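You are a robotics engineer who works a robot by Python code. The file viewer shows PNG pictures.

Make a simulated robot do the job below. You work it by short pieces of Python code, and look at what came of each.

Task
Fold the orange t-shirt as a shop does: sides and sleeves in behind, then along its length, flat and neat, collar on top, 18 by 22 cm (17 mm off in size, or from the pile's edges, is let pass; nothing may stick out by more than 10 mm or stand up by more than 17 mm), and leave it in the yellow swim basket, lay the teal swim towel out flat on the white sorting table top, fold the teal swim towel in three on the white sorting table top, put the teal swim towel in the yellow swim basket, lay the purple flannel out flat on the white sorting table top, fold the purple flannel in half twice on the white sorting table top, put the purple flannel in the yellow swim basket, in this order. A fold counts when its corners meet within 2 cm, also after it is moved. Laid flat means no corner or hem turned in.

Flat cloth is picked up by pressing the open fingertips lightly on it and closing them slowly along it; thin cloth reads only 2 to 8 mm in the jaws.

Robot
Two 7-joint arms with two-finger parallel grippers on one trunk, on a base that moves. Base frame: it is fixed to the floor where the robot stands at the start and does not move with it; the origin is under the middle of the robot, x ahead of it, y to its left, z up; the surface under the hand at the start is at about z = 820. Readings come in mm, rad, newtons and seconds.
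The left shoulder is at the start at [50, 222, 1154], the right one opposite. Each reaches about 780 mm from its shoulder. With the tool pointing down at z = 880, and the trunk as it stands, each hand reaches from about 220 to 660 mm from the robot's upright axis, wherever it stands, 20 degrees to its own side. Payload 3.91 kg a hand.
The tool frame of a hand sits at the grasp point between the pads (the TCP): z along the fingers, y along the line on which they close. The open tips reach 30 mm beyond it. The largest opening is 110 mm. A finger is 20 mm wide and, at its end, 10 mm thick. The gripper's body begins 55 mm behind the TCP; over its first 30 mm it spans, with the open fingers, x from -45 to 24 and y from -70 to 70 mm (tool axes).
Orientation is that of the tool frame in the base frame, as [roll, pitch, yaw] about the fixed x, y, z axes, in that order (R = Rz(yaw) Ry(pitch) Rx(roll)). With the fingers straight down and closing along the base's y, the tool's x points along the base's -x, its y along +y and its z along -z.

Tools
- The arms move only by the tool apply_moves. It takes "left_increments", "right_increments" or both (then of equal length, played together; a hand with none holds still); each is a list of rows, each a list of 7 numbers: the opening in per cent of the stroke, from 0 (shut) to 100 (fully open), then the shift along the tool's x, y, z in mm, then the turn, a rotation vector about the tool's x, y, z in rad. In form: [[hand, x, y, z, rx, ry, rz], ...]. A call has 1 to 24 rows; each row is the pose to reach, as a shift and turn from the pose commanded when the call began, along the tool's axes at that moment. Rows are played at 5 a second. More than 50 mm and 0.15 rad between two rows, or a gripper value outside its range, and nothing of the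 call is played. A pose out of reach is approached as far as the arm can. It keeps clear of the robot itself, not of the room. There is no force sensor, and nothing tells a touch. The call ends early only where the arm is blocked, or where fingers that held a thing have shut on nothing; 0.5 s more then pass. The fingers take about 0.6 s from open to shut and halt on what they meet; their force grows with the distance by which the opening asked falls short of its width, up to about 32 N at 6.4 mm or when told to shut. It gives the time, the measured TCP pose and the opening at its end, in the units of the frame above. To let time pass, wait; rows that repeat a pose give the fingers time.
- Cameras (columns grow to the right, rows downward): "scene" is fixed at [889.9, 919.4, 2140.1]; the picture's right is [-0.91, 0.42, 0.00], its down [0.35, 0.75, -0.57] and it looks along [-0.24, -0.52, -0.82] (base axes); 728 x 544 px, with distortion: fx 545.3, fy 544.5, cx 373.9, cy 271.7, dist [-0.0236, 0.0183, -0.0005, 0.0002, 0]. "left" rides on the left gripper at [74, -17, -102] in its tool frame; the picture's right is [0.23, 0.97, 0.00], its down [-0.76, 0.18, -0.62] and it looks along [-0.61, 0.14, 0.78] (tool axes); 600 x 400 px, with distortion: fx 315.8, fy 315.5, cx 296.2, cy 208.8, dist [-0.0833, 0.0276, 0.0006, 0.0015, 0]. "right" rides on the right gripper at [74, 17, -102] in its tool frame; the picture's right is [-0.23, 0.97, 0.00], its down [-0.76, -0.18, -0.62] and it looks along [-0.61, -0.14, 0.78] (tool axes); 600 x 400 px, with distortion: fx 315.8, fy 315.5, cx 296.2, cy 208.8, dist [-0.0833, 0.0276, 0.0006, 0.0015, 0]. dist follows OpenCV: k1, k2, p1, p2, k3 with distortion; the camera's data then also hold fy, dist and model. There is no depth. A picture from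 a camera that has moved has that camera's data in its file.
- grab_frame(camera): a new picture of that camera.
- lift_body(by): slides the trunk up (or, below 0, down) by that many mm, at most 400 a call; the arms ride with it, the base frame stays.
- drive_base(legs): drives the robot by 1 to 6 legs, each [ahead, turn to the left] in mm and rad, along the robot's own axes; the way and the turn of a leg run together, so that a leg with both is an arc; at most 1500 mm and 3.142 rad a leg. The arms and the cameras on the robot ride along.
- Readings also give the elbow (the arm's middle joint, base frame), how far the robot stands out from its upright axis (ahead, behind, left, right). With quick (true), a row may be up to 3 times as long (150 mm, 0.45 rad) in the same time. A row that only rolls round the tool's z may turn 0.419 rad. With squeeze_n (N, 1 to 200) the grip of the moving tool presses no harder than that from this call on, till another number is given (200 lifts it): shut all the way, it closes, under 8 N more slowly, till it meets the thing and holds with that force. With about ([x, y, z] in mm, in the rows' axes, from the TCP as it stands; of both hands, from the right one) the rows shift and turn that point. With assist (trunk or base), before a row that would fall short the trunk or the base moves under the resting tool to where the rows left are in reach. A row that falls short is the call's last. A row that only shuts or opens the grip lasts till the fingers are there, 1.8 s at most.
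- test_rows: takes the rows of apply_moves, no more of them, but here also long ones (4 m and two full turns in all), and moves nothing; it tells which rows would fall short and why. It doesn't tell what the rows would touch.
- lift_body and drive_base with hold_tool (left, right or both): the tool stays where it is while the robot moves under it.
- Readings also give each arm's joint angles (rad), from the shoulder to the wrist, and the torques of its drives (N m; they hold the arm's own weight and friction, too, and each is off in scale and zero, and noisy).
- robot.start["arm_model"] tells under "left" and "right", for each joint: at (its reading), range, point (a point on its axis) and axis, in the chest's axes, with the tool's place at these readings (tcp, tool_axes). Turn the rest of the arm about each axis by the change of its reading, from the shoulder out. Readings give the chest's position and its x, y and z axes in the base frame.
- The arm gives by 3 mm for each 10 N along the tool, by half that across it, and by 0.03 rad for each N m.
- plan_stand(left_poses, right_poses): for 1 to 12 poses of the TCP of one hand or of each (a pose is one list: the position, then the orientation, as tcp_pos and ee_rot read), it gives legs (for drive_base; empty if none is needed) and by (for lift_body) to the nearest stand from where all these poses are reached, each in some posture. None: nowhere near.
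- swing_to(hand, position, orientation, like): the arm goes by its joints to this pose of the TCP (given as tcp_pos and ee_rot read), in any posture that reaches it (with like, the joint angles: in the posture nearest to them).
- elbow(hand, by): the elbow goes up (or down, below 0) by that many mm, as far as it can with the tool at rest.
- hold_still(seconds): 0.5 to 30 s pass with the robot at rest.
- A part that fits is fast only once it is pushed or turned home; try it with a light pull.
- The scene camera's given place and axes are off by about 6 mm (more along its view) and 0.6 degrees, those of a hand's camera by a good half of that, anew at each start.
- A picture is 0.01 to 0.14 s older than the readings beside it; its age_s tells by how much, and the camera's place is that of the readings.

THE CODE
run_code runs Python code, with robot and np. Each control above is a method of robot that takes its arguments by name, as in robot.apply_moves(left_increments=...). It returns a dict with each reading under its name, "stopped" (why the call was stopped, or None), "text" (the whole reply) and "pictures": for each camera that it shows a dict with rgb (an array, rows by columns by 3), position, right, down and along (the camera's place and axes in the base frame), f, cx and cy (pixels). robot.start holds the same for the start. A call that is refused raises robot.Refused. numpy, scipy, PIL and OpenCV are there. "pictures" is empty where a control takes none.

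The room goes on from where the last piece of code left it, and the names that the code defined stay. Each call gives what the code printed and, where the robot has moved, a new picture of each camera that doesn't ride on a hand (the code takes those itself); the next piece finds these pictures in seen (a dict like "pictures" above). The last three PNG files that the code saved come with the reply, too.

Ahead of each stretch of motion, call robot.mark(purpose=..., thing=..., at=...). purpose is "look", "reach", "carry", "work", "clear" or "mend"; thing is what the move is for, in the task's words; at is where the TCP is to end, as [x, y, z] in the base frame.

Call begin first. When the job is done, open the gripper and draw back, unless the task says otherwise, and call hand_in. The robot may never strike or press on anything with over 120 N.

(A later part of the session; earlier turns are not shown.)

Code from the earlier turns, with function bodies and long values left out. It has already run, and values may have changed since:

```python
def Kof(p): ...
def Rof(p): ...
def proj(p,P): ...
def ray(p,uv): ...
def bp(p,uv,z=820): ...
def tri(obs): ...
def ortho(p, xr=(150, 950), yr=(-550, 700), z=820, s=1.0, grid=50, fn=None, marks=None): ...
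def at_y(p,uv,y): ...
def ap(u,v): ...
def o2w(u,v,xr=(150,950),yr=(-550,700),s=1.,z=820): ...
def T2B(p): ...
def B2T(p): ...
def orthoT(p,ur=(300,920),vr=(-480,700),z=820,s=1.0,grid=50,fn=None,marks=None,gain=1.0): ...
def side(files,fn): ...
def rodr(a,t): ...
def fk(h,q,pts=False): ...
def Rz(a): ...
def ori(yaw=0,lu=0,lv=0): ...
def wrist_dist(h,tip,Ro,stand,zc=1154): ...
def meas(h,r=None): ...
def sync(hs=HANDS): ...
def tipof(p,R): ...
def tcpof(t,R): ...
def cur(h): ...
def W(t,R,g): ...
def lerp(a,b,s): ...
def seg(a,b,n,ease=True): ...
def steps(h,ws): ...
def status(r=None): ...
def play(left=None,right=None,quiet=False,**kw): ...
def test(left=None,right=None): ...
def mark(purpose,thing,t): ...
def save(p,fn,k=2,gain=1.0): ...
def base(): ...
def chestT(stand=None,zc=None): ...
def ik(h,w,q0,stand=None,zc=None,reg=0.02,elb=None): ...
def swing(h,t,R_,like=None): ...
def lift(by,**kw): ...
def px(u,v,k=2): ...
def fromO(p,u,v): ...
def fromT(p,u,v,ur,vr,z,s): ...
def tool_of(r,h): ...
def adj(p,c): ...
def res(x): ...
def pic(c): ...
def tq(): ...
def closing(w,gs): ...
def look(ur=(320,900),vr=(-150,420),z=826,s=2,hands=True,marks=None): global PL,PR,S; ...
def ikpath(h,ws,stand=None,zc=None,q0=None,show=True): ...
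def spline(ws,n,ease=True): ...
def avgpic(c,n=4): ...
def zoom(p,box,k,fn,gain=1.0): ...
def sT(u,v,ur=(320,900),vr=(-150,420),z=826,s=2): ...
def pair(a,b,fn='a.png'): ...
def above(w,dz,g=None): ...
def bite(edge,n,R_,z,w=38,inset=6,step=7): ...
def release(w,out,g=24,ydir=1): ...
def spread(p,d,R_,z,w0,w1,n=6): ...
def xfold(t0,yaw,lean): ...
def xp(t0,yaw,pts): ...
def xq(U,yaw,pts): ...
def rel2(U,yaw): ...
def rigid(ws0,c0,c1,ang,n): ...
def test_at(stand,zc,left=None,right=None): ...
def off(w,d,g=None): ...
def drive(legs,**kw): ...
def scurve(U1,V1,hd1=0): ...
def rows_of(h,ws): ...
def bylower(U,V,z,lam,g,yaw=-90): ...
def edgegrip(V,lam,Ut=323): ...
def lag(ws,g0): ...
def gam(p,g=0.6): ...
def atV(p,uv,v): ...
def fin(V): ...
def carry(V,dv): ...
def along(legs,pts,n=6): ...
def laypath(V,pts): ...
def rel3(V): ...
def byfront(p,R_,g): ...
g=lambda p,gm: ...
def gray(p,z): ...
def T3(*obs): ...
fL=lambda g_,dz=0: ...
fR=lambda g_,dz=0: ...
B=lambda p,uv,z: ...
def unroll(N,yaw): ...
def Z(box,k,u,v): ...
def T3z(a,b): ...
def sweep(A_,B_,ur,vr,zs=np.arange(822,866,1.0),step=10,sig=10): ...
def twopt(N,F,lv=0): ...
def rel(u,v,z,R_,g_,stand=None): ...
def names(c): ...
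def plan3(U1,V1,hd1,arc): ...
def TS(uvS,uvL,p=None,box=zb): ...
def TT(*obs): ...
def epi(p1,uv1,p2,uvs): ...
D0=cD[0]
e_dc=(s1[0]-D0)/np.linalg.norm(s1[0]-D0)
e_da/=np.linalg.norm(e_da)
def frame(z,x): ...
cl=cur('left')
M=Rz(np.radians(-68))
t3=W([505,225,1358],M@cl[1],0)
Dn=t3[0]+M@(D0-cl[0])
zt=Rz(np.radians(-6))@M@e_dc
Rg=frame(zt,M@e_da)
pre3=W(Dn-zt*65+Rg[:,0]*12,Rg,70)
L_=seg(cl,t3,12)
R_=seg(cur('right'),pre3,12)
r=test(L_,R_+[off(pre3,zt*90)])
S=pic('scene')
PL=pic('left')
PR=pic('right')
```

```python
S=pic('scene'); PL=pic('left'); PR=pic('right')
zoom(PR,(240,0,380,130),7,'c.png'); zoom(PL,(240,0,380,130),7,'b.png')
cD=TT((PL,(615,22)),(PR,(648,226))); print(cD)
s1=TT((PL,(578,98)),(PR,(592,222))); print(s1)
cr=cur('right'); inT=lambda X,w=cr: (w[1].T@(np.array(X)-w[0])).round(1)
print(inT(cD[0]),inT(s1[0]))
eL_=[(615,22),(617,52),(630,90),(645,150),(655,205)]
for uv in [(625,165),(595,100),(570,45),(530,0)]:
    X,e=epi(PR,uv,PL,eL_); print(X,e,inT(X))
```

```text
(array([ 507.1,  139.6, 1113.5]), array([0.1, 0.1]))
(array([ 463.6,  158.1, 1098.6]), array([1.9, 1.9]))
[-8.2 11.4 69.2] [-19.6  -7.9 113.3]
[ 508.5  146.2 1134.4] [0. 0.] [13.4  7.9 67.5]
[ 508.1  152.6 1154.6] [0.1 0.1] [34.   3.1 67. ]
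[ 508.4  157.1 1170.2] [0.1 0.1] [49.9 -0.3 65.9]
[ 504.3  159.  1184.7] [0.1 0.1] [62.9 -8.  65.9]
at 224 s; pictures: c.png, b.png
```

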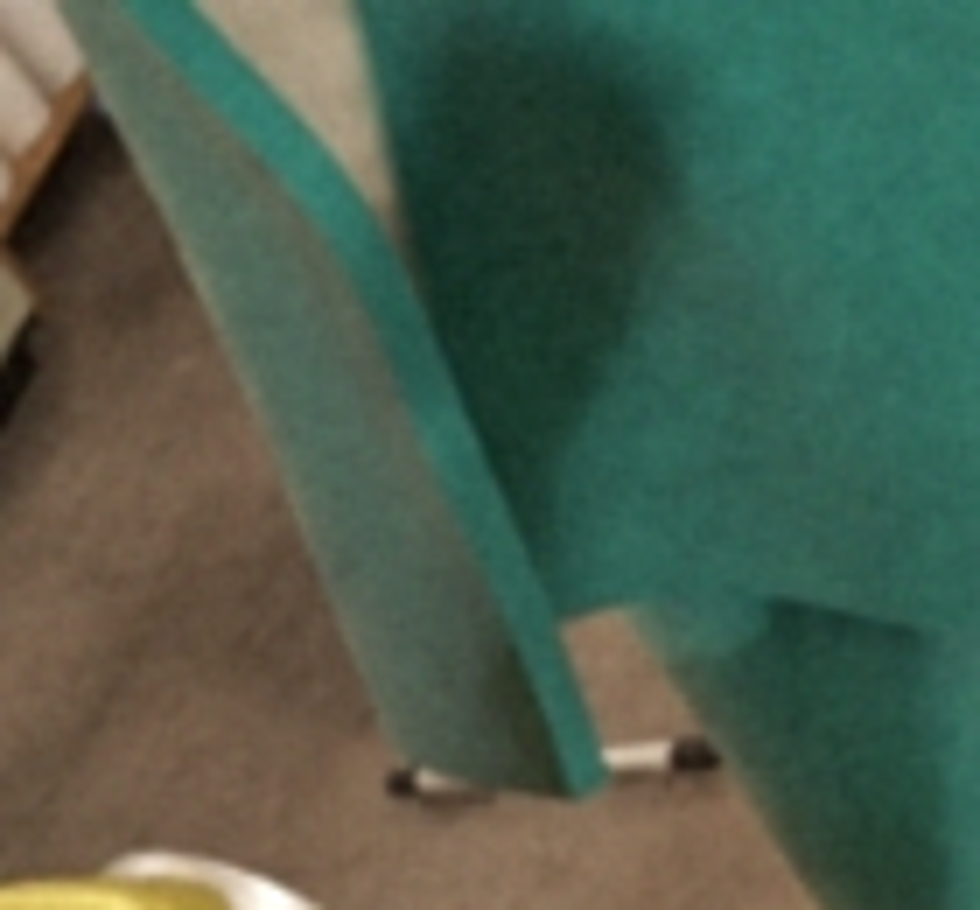

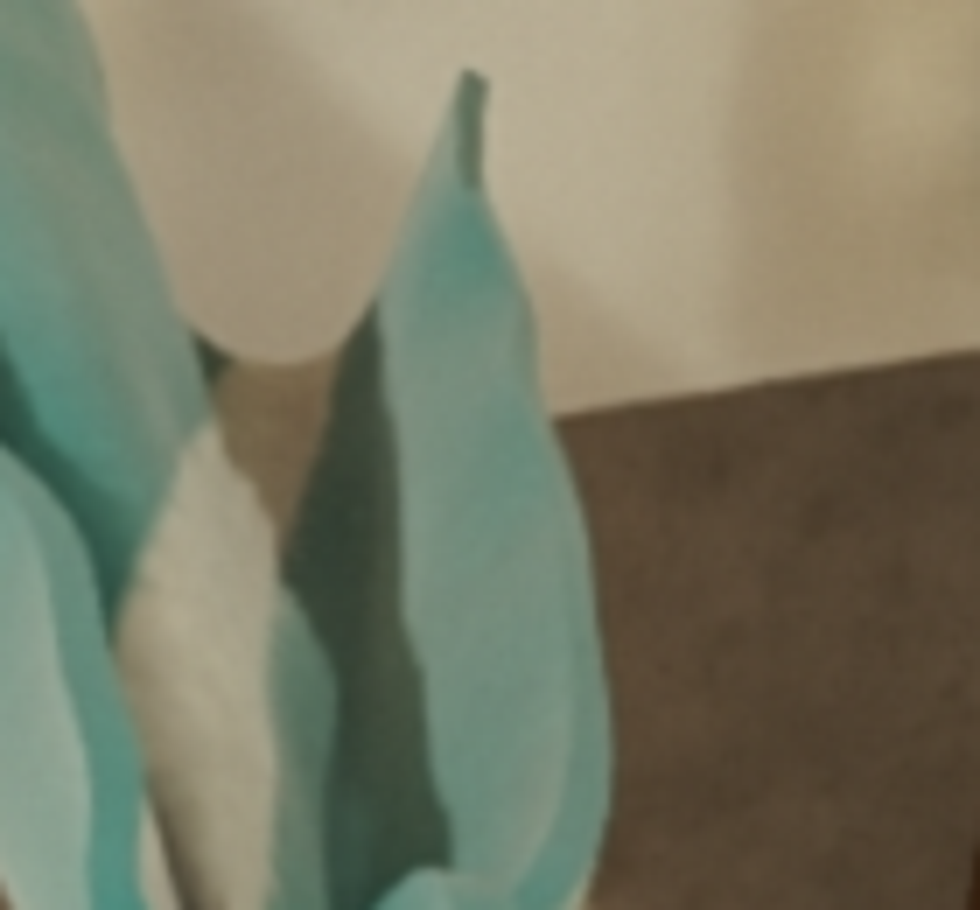

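```python
cr=cur('right'); Rg=cr[1]
gp=W(cr[0]+Rg@[4,6,88],Rg,50)
R_=[W(cr[0]+Rg@[2,3,22],Rg,64),W(cr[0]+Rg@[4,6,52],Rg,58),W(cr[0]+Rg@[4,6,76],Rg,52),W(gp[0],Rg,44)]
mark('reach','teal swim towel',gp[0])
play(None,R_+[W(gp[0],Rg,0)])
S=pic('scene'); PL=pic('left'); PR=pic('right'); save(PL,'b.png'); save(PR,'c.png')
```

```text
left tip [ 506.3  225.2 1358.1] err [1.3 0.2 0.1] rot err 0.001 w 3.7 q [ 2.32  0.3  -1.46  1.04  2.42 -2.01 -2.34] elbow [ 392.  465. 1393.]
right tip [ 493.9  156.3 1121. ] err [ 0.6 -0.2 -0.2] rot err 0.003 w 3.0 q [ 1.69  0.65 -1.78  1.55 -0.16  1.35 -1.24] elbow [ 428. -215. 1218.]
t 226.0 chest [ 131.  173. 1194.] stopped None
at 227 s; pictures: scene, b.png, c.png
```

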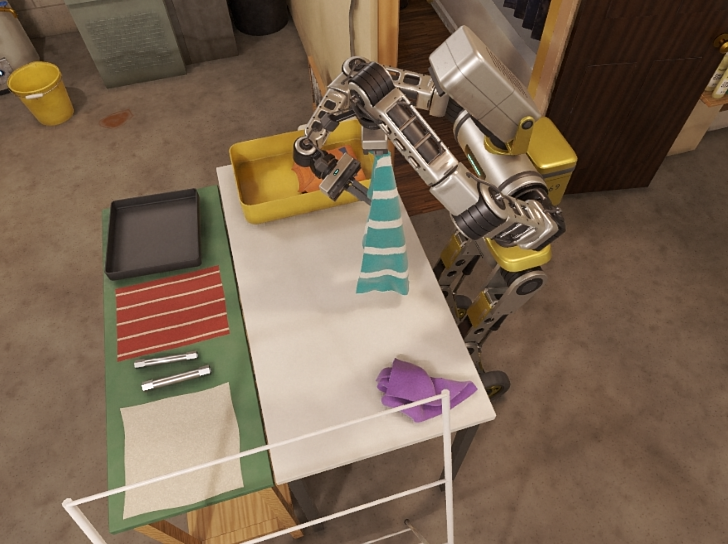

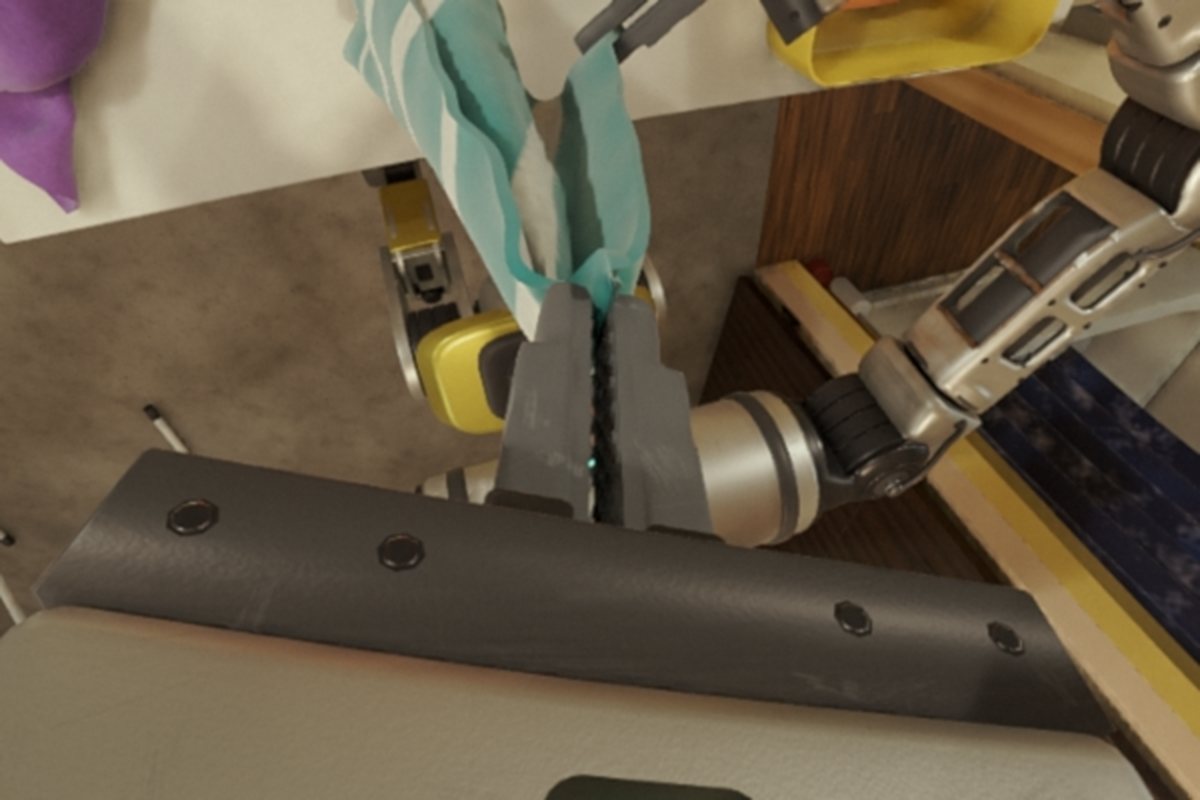

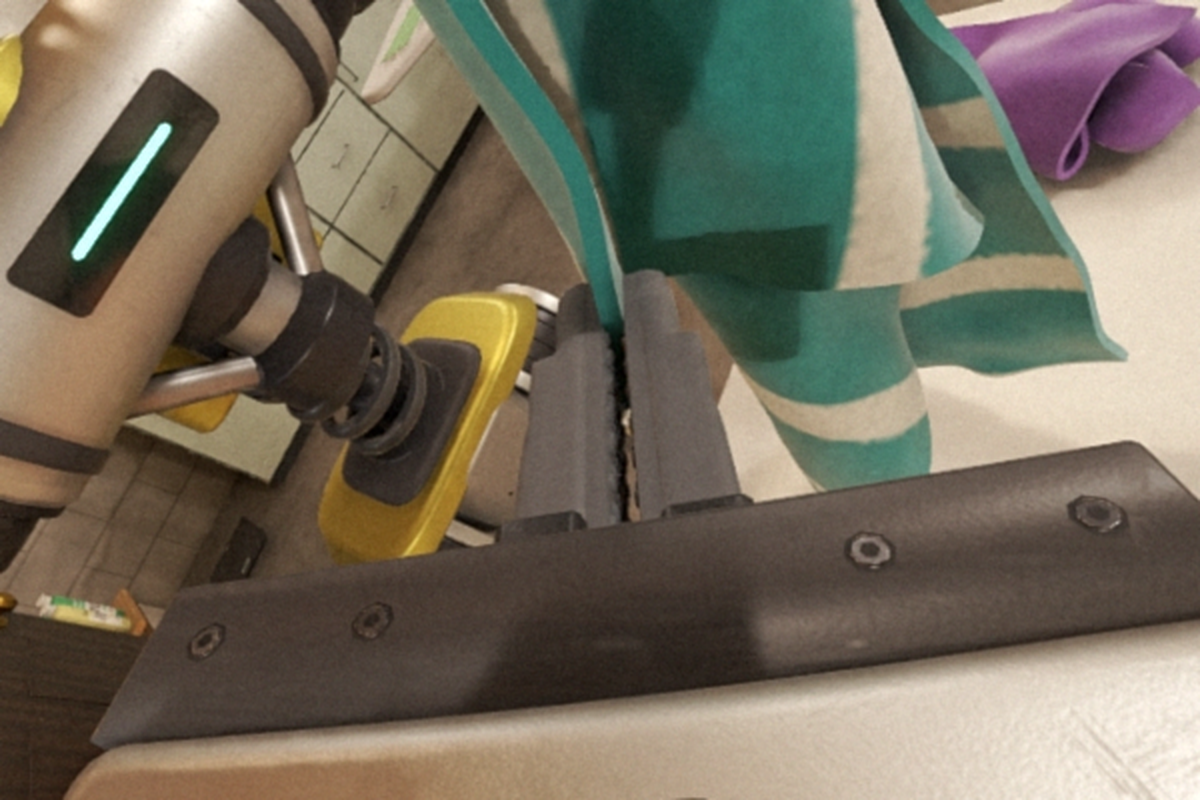

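```python
cl,cr=cur('left'),cur('right')
def spread_path(U,z,n=16,d=247):
    sl=W([U,175+d/2,z],ori(-135,-22,4),0); sr=W([U,175-d/2,z],ori(-90,-22,-6),0)
    L_=[];R_=[]
    v0=cr[0]-cl[0]; v1=sr[0]-sl[0]
    for a,b,s_ in zip(seg(cl,sl,n),seg(cr,sr,n),(lambda ss:0.5*ss+0.5*(0.5-0.5*np.cos(np.pi*ss)))(np.arange(1,n+1)/n)):
        v=v0*(1-s_)+v1*s_; v*= (np.linalg.norm(v0)*(1-s_)+d*s_-6*np.sin(np.pi*s_))/np.linalg.norm(v)
        L_.append(a); R_.append(W(a[0]+v,b[1],0))
    return L_,R_
for U,z in ((420,1310),(380,1300),(350,1290)):
    L_,R_=spread_path(U,z); print(steps('left',L_),steps('right',R_)); test(L_,R_)
ikpath('left',L_[1::3]+L_[-1:]); ikpath('right',R_[1::3]+R_[-1:])
```

```text
(np.float64(10.519164594320912), 0.09372207663988351) (np.float64(24.588938582427094), 0.11742707708912446)
every row is in reach
(np.float64(13.413298210821507), 0.09372207663988351) (np.float64(25.170333355205482), 0.11742707708912446)
right hand would fall short: row 14, 15, 16 (row 14: the arm would meet the robot's body; short by 11.0 mm and 0.052 rad; the last pose is in reach with the trunk moved by -100.0 mm; with assist the robot looks for a place from which the rows are in reach)
(np.float64(15.757774578247792), 0.09372207663988351) (np.float64(25.71940691367982), 0.11742707708912446)
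right hand would fall short: row 13, 14, 15, 16 (row 13: the arm would meet the robot's body; short by 4.0 mm and 0.017 rad; the last pose is in reach with the trunk moved by -150.0 mm; with assist the robot looks for a place from which the rows are in reach)
   left [ 492.  231. 1352.] [ 2.35  0.38 -1.46  1.2   2.43 -1.94 -2.21] 0.0 [ 382.  488. 1394.]
   left [ 464.  245. 1340.] [ 2.42  0.53 -1.49  1.47  2.43 -1.82 -1.94] 0.0 [ 357.  527. 1396.]
   left [ 428.  262. 1324.] [ 2.54  0.65 -1.51  1.73  2.42 -1.72 -1.61] 0.0 [ 321.  561. 1399.]
   left [ 391.  279. 1308.] [ 2.68  0.73 -1.54  1.94  2.43 -1.68 -1.28] 0.0 [ 286.  580. 1403.]
   left [ 363.  293. 1296.] [ 2.8   0.77 -1.56  2.07  2.45 -1.68 -1.02] 0.0 [ 258.  588. 1408.]
   left [ 350.  298. 1290.] [ 2.85  0.77 -1.56  2.11  2.47 -1.69 -0.91] 0.0 [ 246.  589. 1411.]
   right [ 481.  144. 1124.] [ 1.77  0.74 -1.8   1.68 -0.24  1.27 -1.18] 0.0 [ 411. -235. 1236.]
   right [ 454.  110. 1139.] [ 2.    0.91 -1.84  1.93 -0.42  1.19 -0.97] 0.0 [ 363. -272. 1271.]
   right [ 420.   69. 1179.] [ 2.31  1.05 -1.8   2.13 -0.61  1.27 -0.65] 0.0 [ 307. -298. 1301.]
   right [ 388.   48. 1235.] [ 2.61  1.01 -1.71  2.18 -0.65  1.45 -0.37] 0.0 [ 272. -291. 1343.]
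   right [ 362.   48. 1275.] [ 2.82  0.87 -1.64  2.15 -0.65  1.59 -0.21] 0.0 [ 248. -263. 1390.]
   right [ 350.   52. 1290.] [ 2.9   0.79 -1.62  2.12 -0.65  1.64 -0.15] 0.0 [ 236. -246. 1411.]
at 227 s; pictures: scene
```

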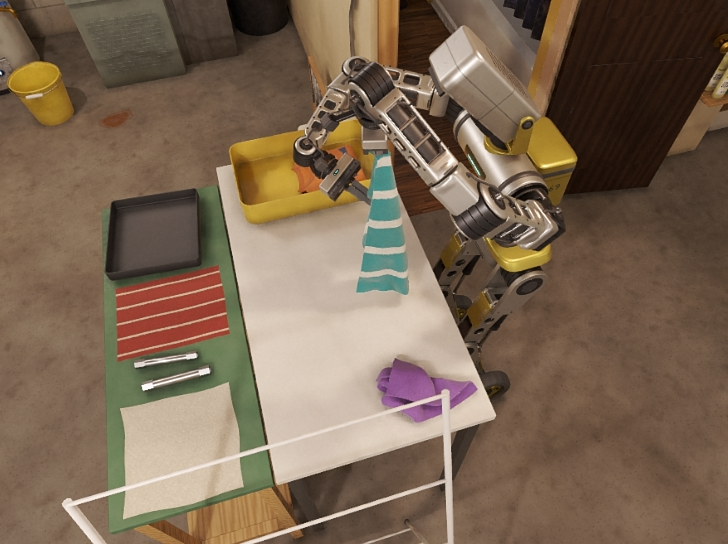

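```python
L_,R_=spread_path(440,1345); print(steps('left',L_),steps('right',R_)); test(L_,R_)
def both(U,z,lu,d=250,Vc=175,lv=3): return W([U,Vc+d/2,z],ori(-135,lu,lv),0),W([U,Vc-d/2,z],ori(-90,lu,-lv),0)
for U,z,lu in ((350,1275,-8),(350,1275,0),(330,1270,0),(330,1270,6),(310,1240,6)):
    a,b=both(U,z,lu); print(U,z,lu); test(L_+[a],R_+[b])
for U,lu in ((780,-15),(800,-15),(810,-20),(820,-25)):
    a,b=both(U,826,lu,lv=0); print(U,lu); test([both(560,1100,-10)[0],a],[both(560,1100,-10)[1],b])
```

```text
(np.float64(8.55650190833519), 0.09372207663988351) (np.float64(26.640613039334763), 0.11742707708912446)
every row is in reach
350 1275 -8
right hand would fall short: row 17 (row 17: the arm would meet the robot's body; short by 55.0 mm and 0.14 rad; the last pose is in reach with the trunk moved by -100.0 mm; with assist the robot looks for a place from which the rows are in reach)
350 1275 0
right hand would fall short: row 17 (row 17: the arm would meet the robot's body; short by 36.0 mm and 0.14 rad; the last pose is in reach with the trunk moved by -100.0 mm; with assist the robot looks for a place from which the rows are in reach)
330 1270 0
right hand would fall short: row 17 (row 17: the arm would meet the robot's body; short by 64.0 mm and 0.209 rad; the last pose is in reach with the trunk moved by -100.0 mm; with assist the robot looks for a place from which the rows are in reach)
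330 1270 6
right hand would fall short: row 17 (row 17: the arm would meet the robot's body; short by 51.0 mm and 0.209 rad; the last pose is in reach with the trunk moved by -100.0 mm; with assist the robot looks for a place from which the rows are in reach)
310 1240 6
right hand would fall short: row 17 (row 17: the arm would meet the robot's body; short by 94.0 mm and 0.314 rad; another posture of the arm reaches the last pose; with assist the robot looks for a place from which the rows are in reach)
780 -15
every row is in reach
800 -15
left hand would fall short: row 2 (row 2: the arm is stretched; short by 5.0 mm and 0.0 rad; the last pose is in reach with the trunk moved by -50.0 mm; with assist the robot looks for a place from which the rows are in reach)
right hand would fall short: row 2 (row 2: the arm is stretched; short by 6.0 mm and 0.0 rad; the last pose is in reach with the trunk moved by -50.0 mm; with assist the robot looks for a place from which the rows are in reach)
810 -20
every row is in reach
820 -25
every row is in reach
at 227 s; pictures: scene
```

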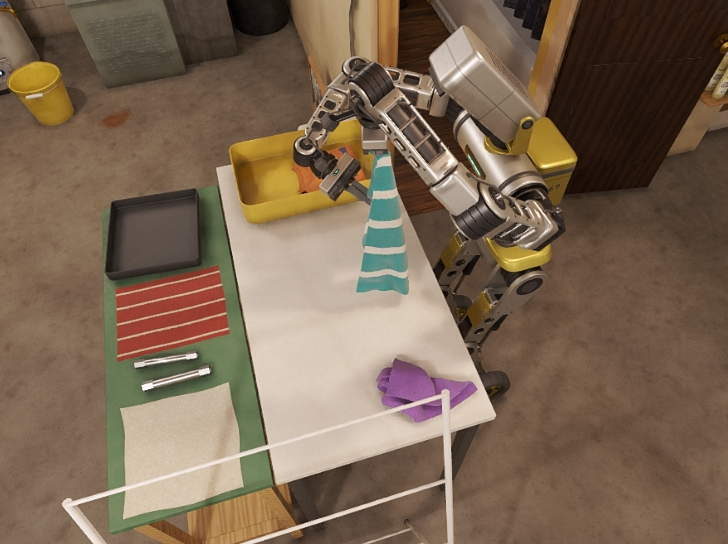

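```python
L_,R_=spread_path(455,1345,16,250)
r=test(L_,R_)
if 'every row' in r['text']:
    mark('work','teal swim towel',R_[-1][0])
    play(L_,R_)
```

```text
every row is in reach
left tip [ 456.   300.2 1345.2] err [1.  0.2 0.2] rot err 0.006 w 3.7 q [ 2.69  0.64 -1.64  1.72  2.26 -1.78 -1.19] elbow [ 291.  558. 1418.]
right tip [ 454.9   50.2 1344.8] err [-0.1  0.2 -0.2] rot err 0.005 w 3.0 q [ 2.76  0.65 -1.72  1.73 -0.84  1.72 -0.42] elbow [ 277. -214. 1423.]
t 230.6 chest [ 131.  173. 1194.] stopped None
at 231 s; pictures: scene
```

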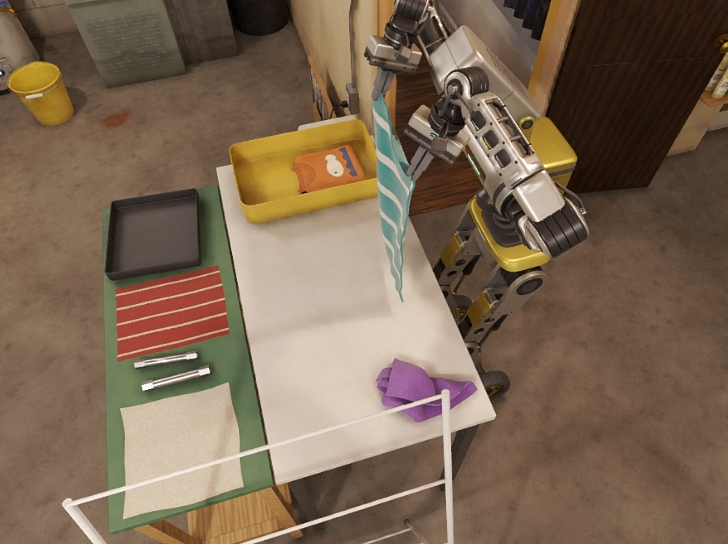

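```python
S=pic('scene'); PL=pic('left'); PR=pic('right'); save(PL,'b.png'); save(PR,'c.png'); sb=((340,100),5); zoom(S,(340,100,500,330),5,'a.png')
```

```text
at 232 s; pictures: b.png, c.png, a.png
```

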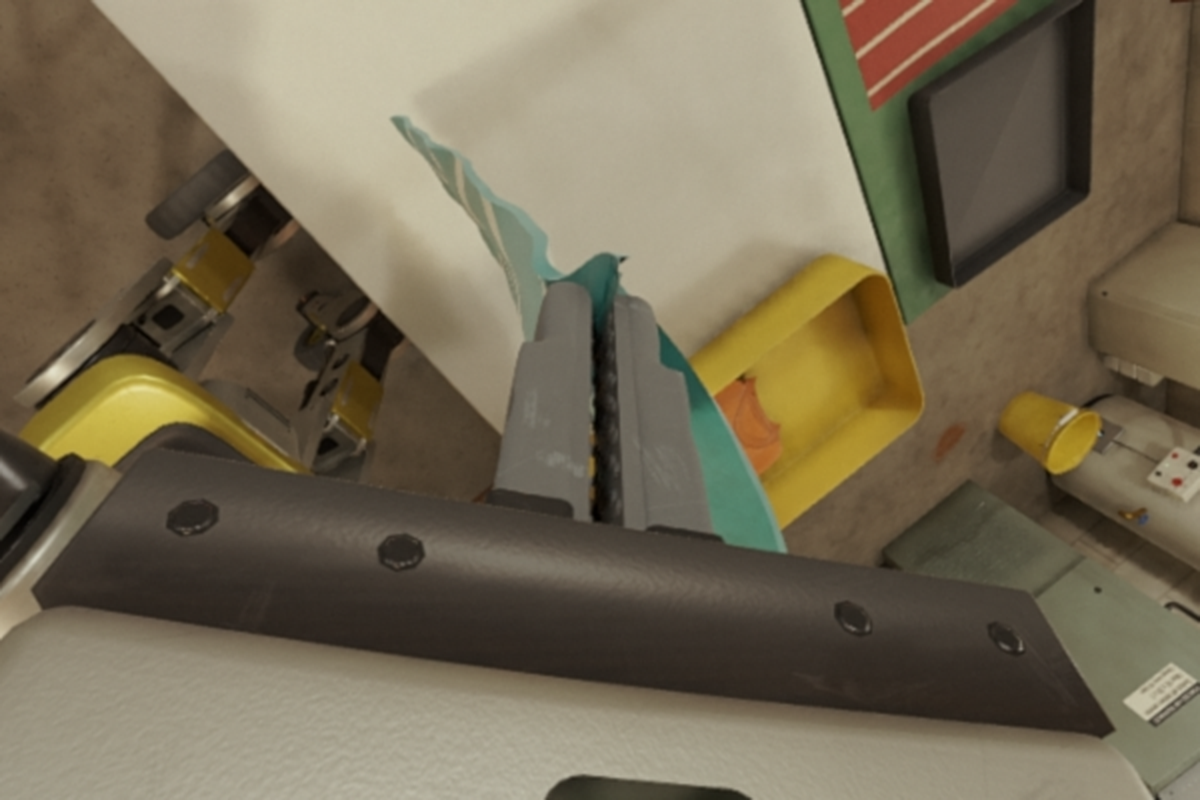

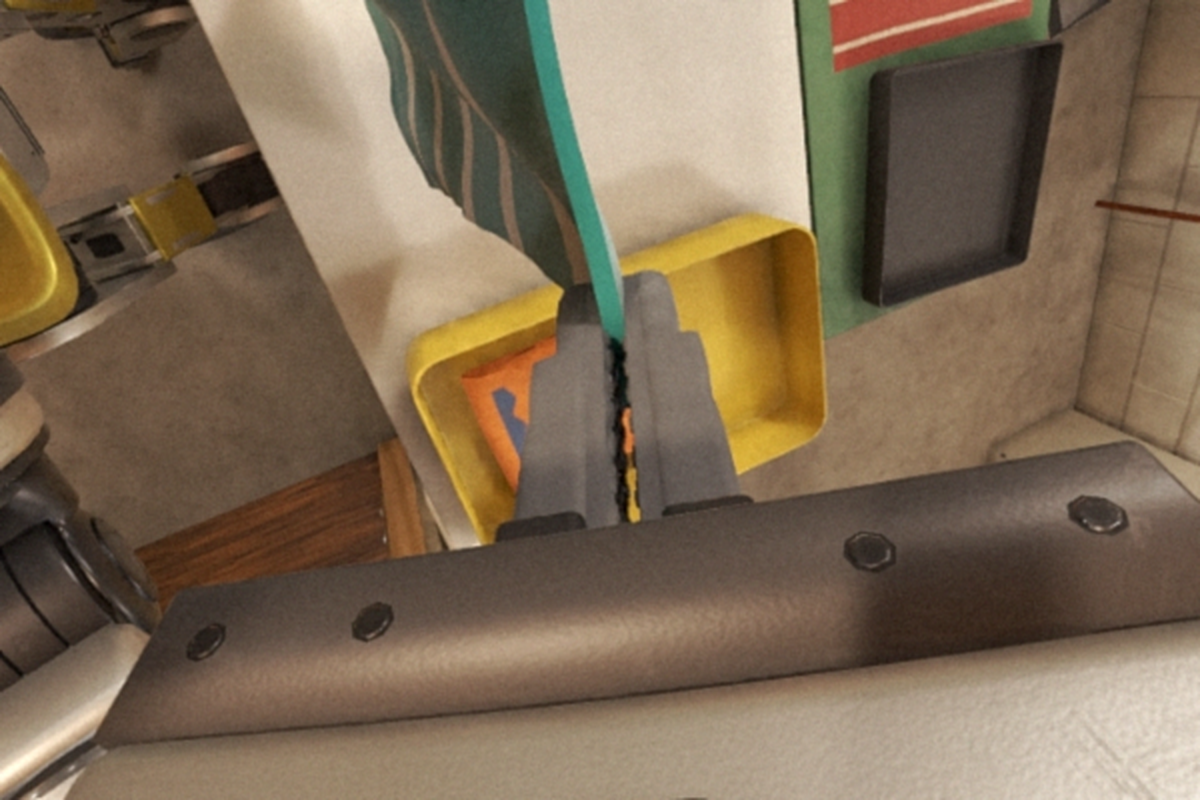

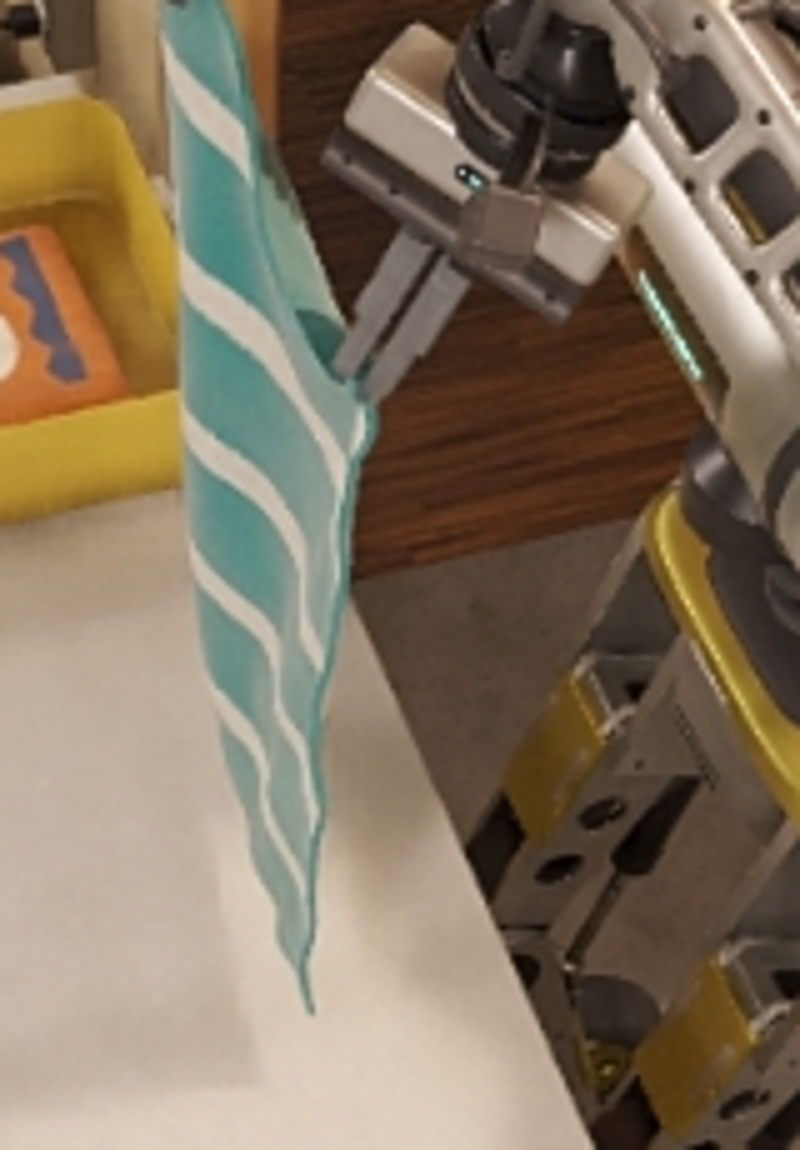

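```python
cB=TT((S,(312,1015)),(PL,(396,118))); print('B',cB,cur('left')[0])
cl=cur('left'); 
mark('work','teal swim towel',[305,300,1050])
drive([[-150,0]])
a,b=both(cur('left')[0][0],1060,-10,d=256,Vc=175,lv=0)
L_=seg(cur('left'),a,9); R_=seg(cur('right'),b,9)
print(steps('left',L_),steps('right',R_)); r=test(L_,R_)
S=pic('scene'); PL=pic('left'); PR=pic('right'); save(PL,'b.png'); save(PR,'c.png')
```

```text
B (array([464.9, 315.3, 873.4]), array([0.4, 0.4])) [ 455.  300. 1345.]
base [-15.8 176.3  -0. ] None
(np.float64(40.33895308596162), 0.031950184914025244) (np.float64(40.29621581906582), 0.033032529469969686)
every row is in reach
at 235 s; pictures: scene, b.png, c.png
```

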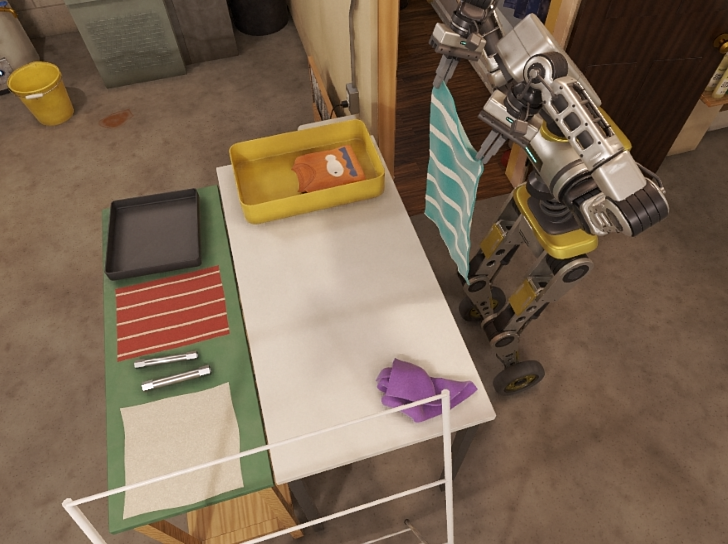

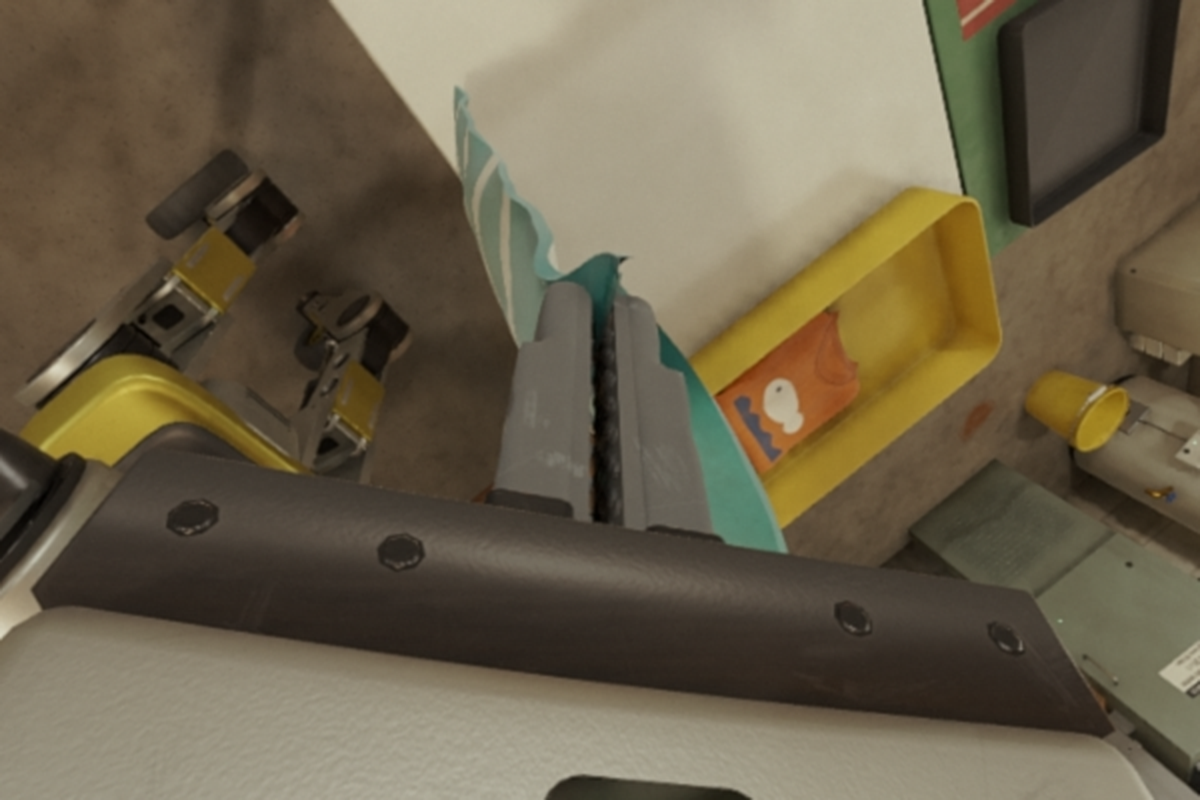

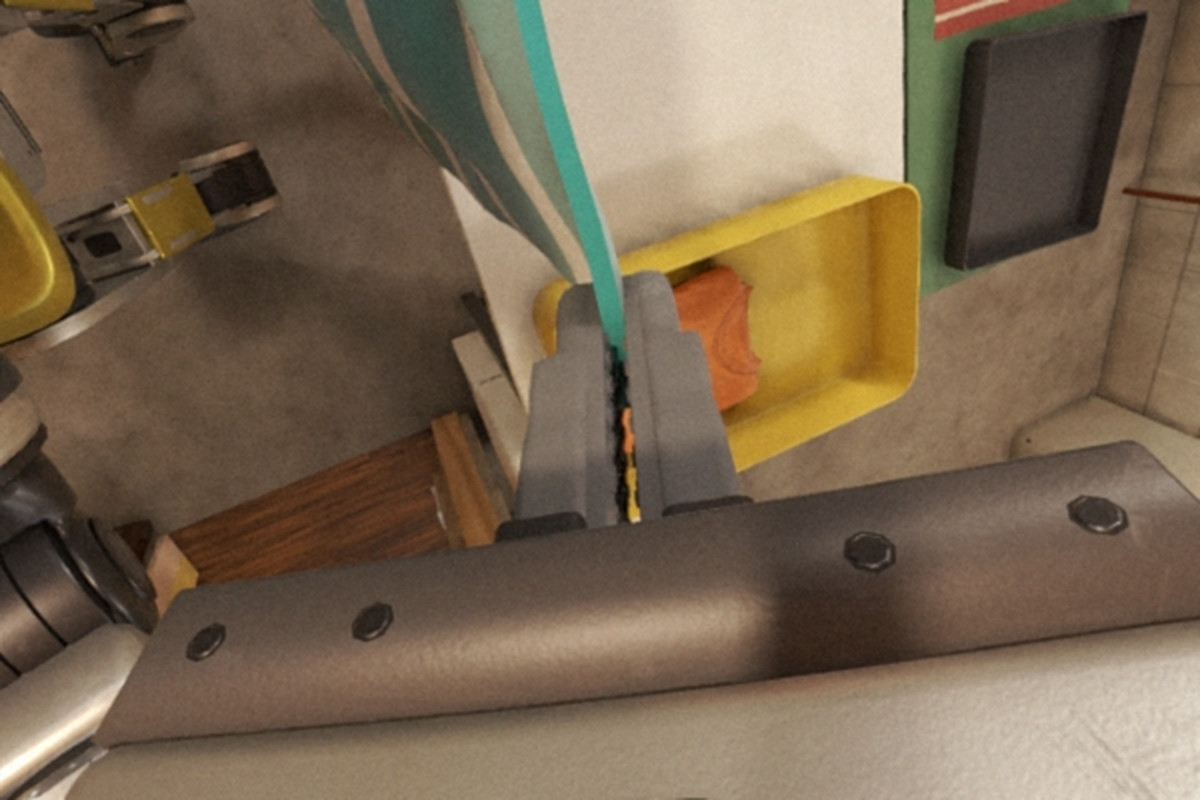

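```python
S=pic('scene'); PL=pic('left'); PR=pic('right'); save(PL,'b.png'); save(PR,'c.png'); sb=((390,70),5); zoom(S,(390,70,550,300),5,'a.png')
a,b=both(282,1290,-16,d=254,lv=2); a2,b2=both(282,1060,-10,d=256,lv=0)
L_=spline([cur('left'),a,a2],10); R_=spline([cur('right'),b,b2],10)
print(steps('left',L_),steps('right',R_)); r=test(L_,R_)
```

```text
(np.float64(36.8115478140096), 0.04519040894866679) (np.float64(37.03384674278411), 0.04939827662503814)
every row is in reach
at 240 s; pictures: scene, b.png, c.png, a.png
```

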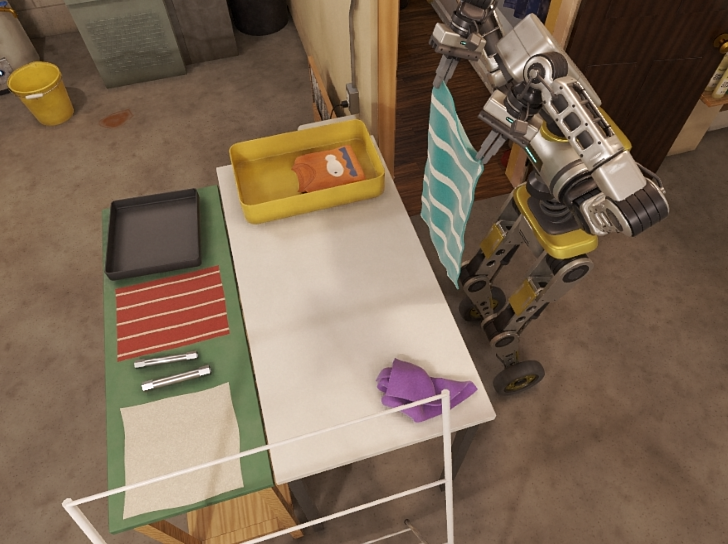

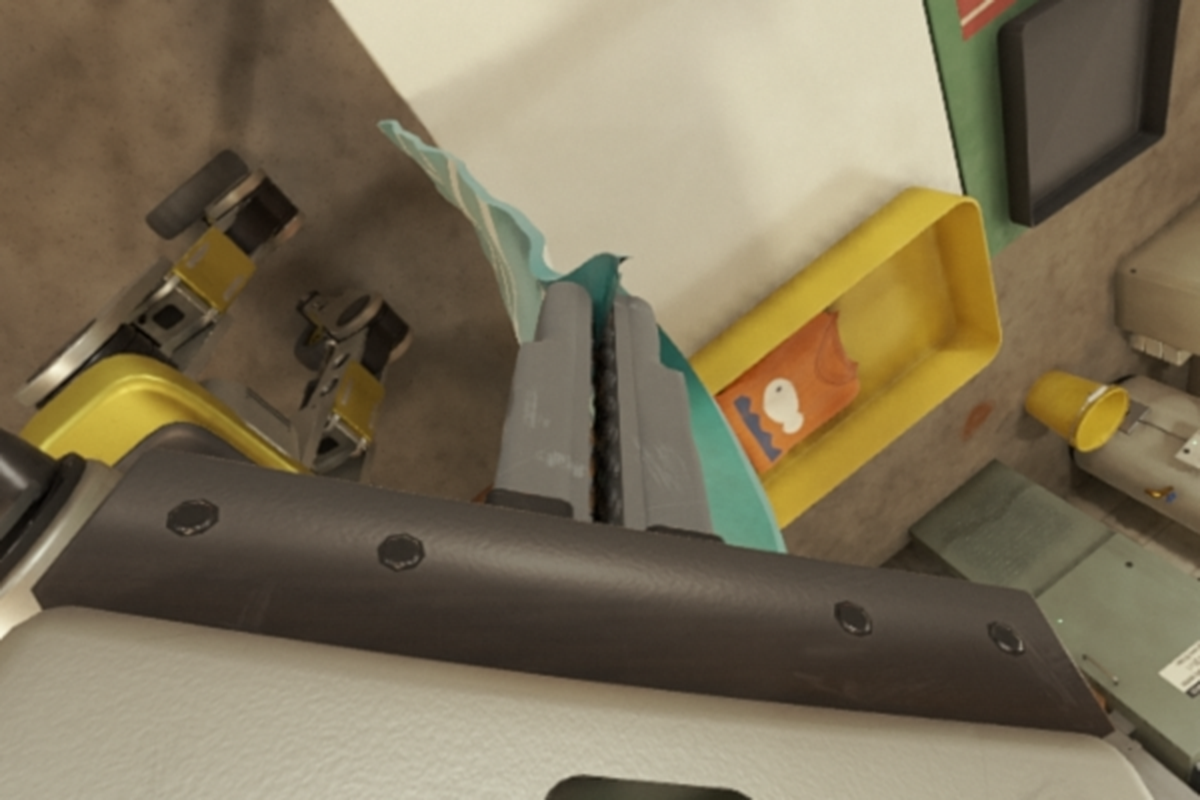

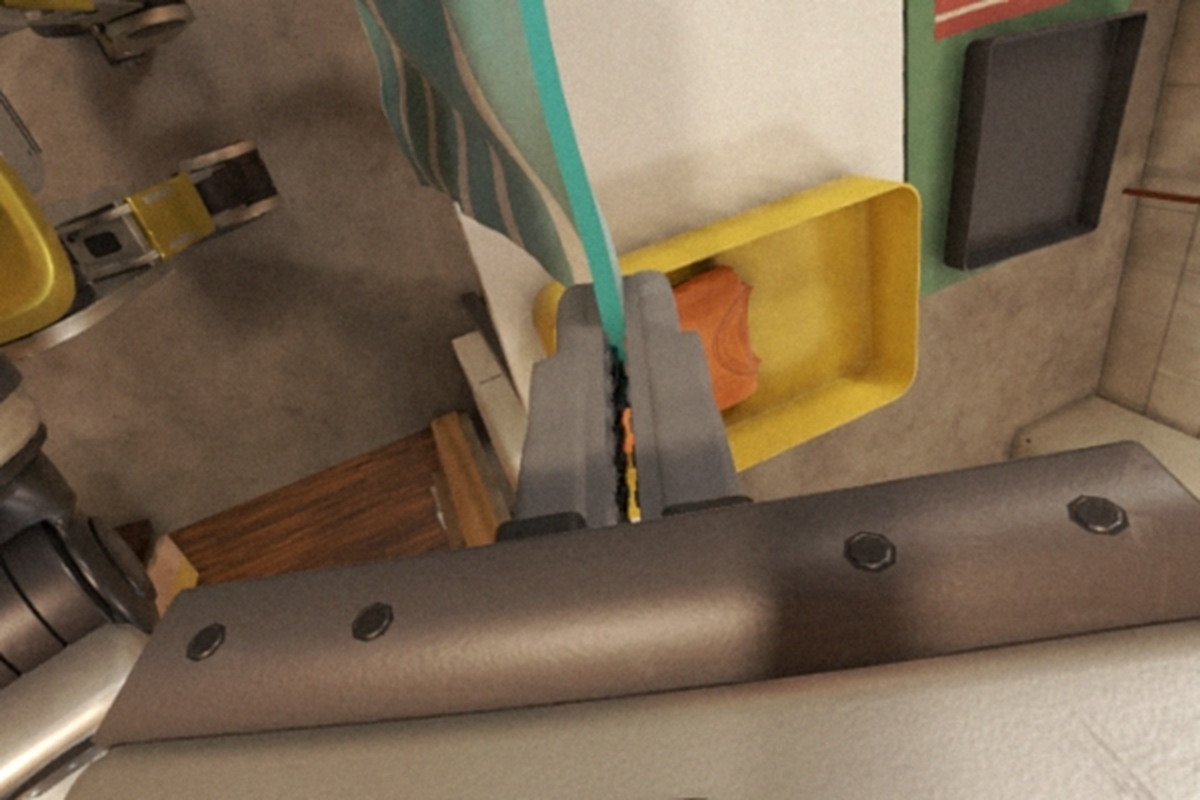

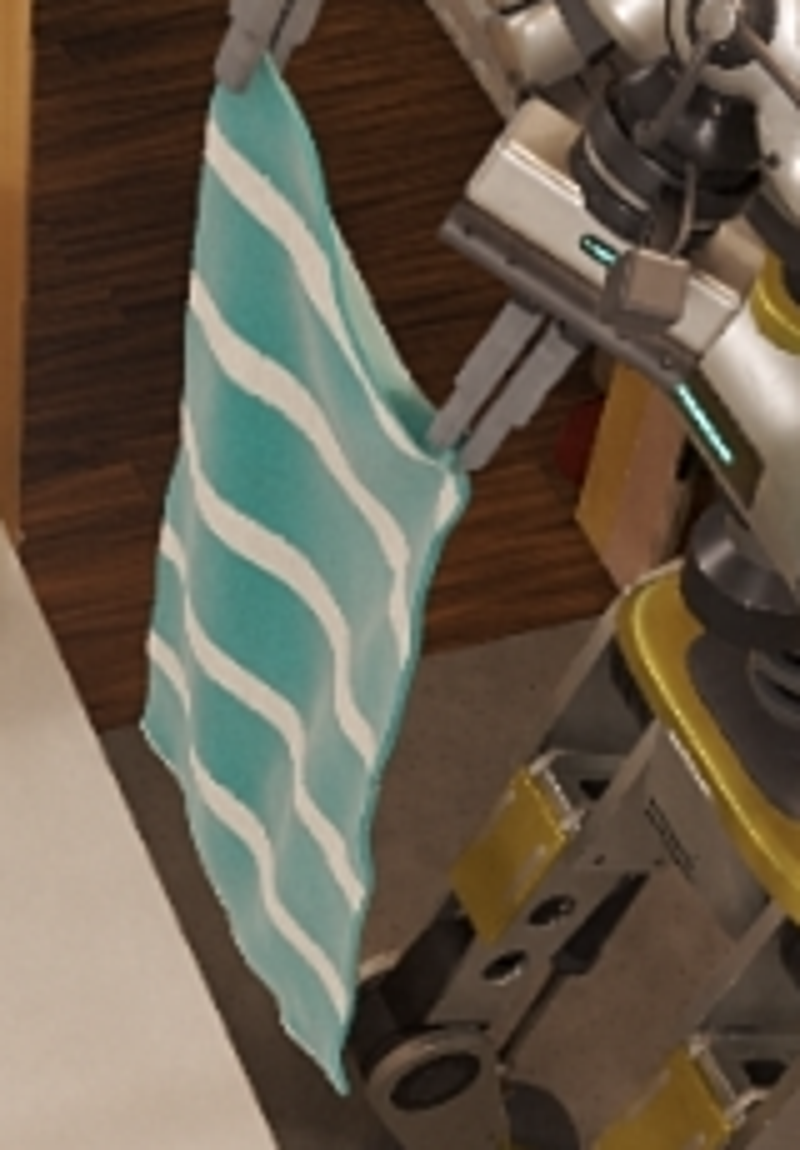

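```python
mark('work','teal swim towel',[500,300,1060])
play(L_,R_,quiet=True)
S=pic('scene'); zoom(S,(360,150,520,350),4,'b.png')
drive([[203-base()[0],0]]); status()
S=pic('scene'); PL=pic('left'); PR=pic('right'); save(PR,'c.png'); zoom(S,(330,130,500,350),4,'a.png')
```

```text
base [2.051e+02 1.701e+02 2.000e-01] None
left tip [ 503.5  303.6 1060.2] err [0. 0. 0.] rot err 0.0 w 3.7 q [ 2.35  0.72 -1.97  2.41  1.89 -1.26 -0.81] elbow [ 425.  579. 1353.]
right tip [ 504.7   47.8 1060. ] err [0. 0. 0.] rot err 0.0 w 3.0 q [ 2.35  0.71 -1.98  2.41 -1.26  1.25 -0.01] elbow [ 428. -228. 1356.]
t 245.9 chest [ 203.  173. 1193.] stopped None
at 247 s; pictures: scene, b.png, c.png, a.png
```

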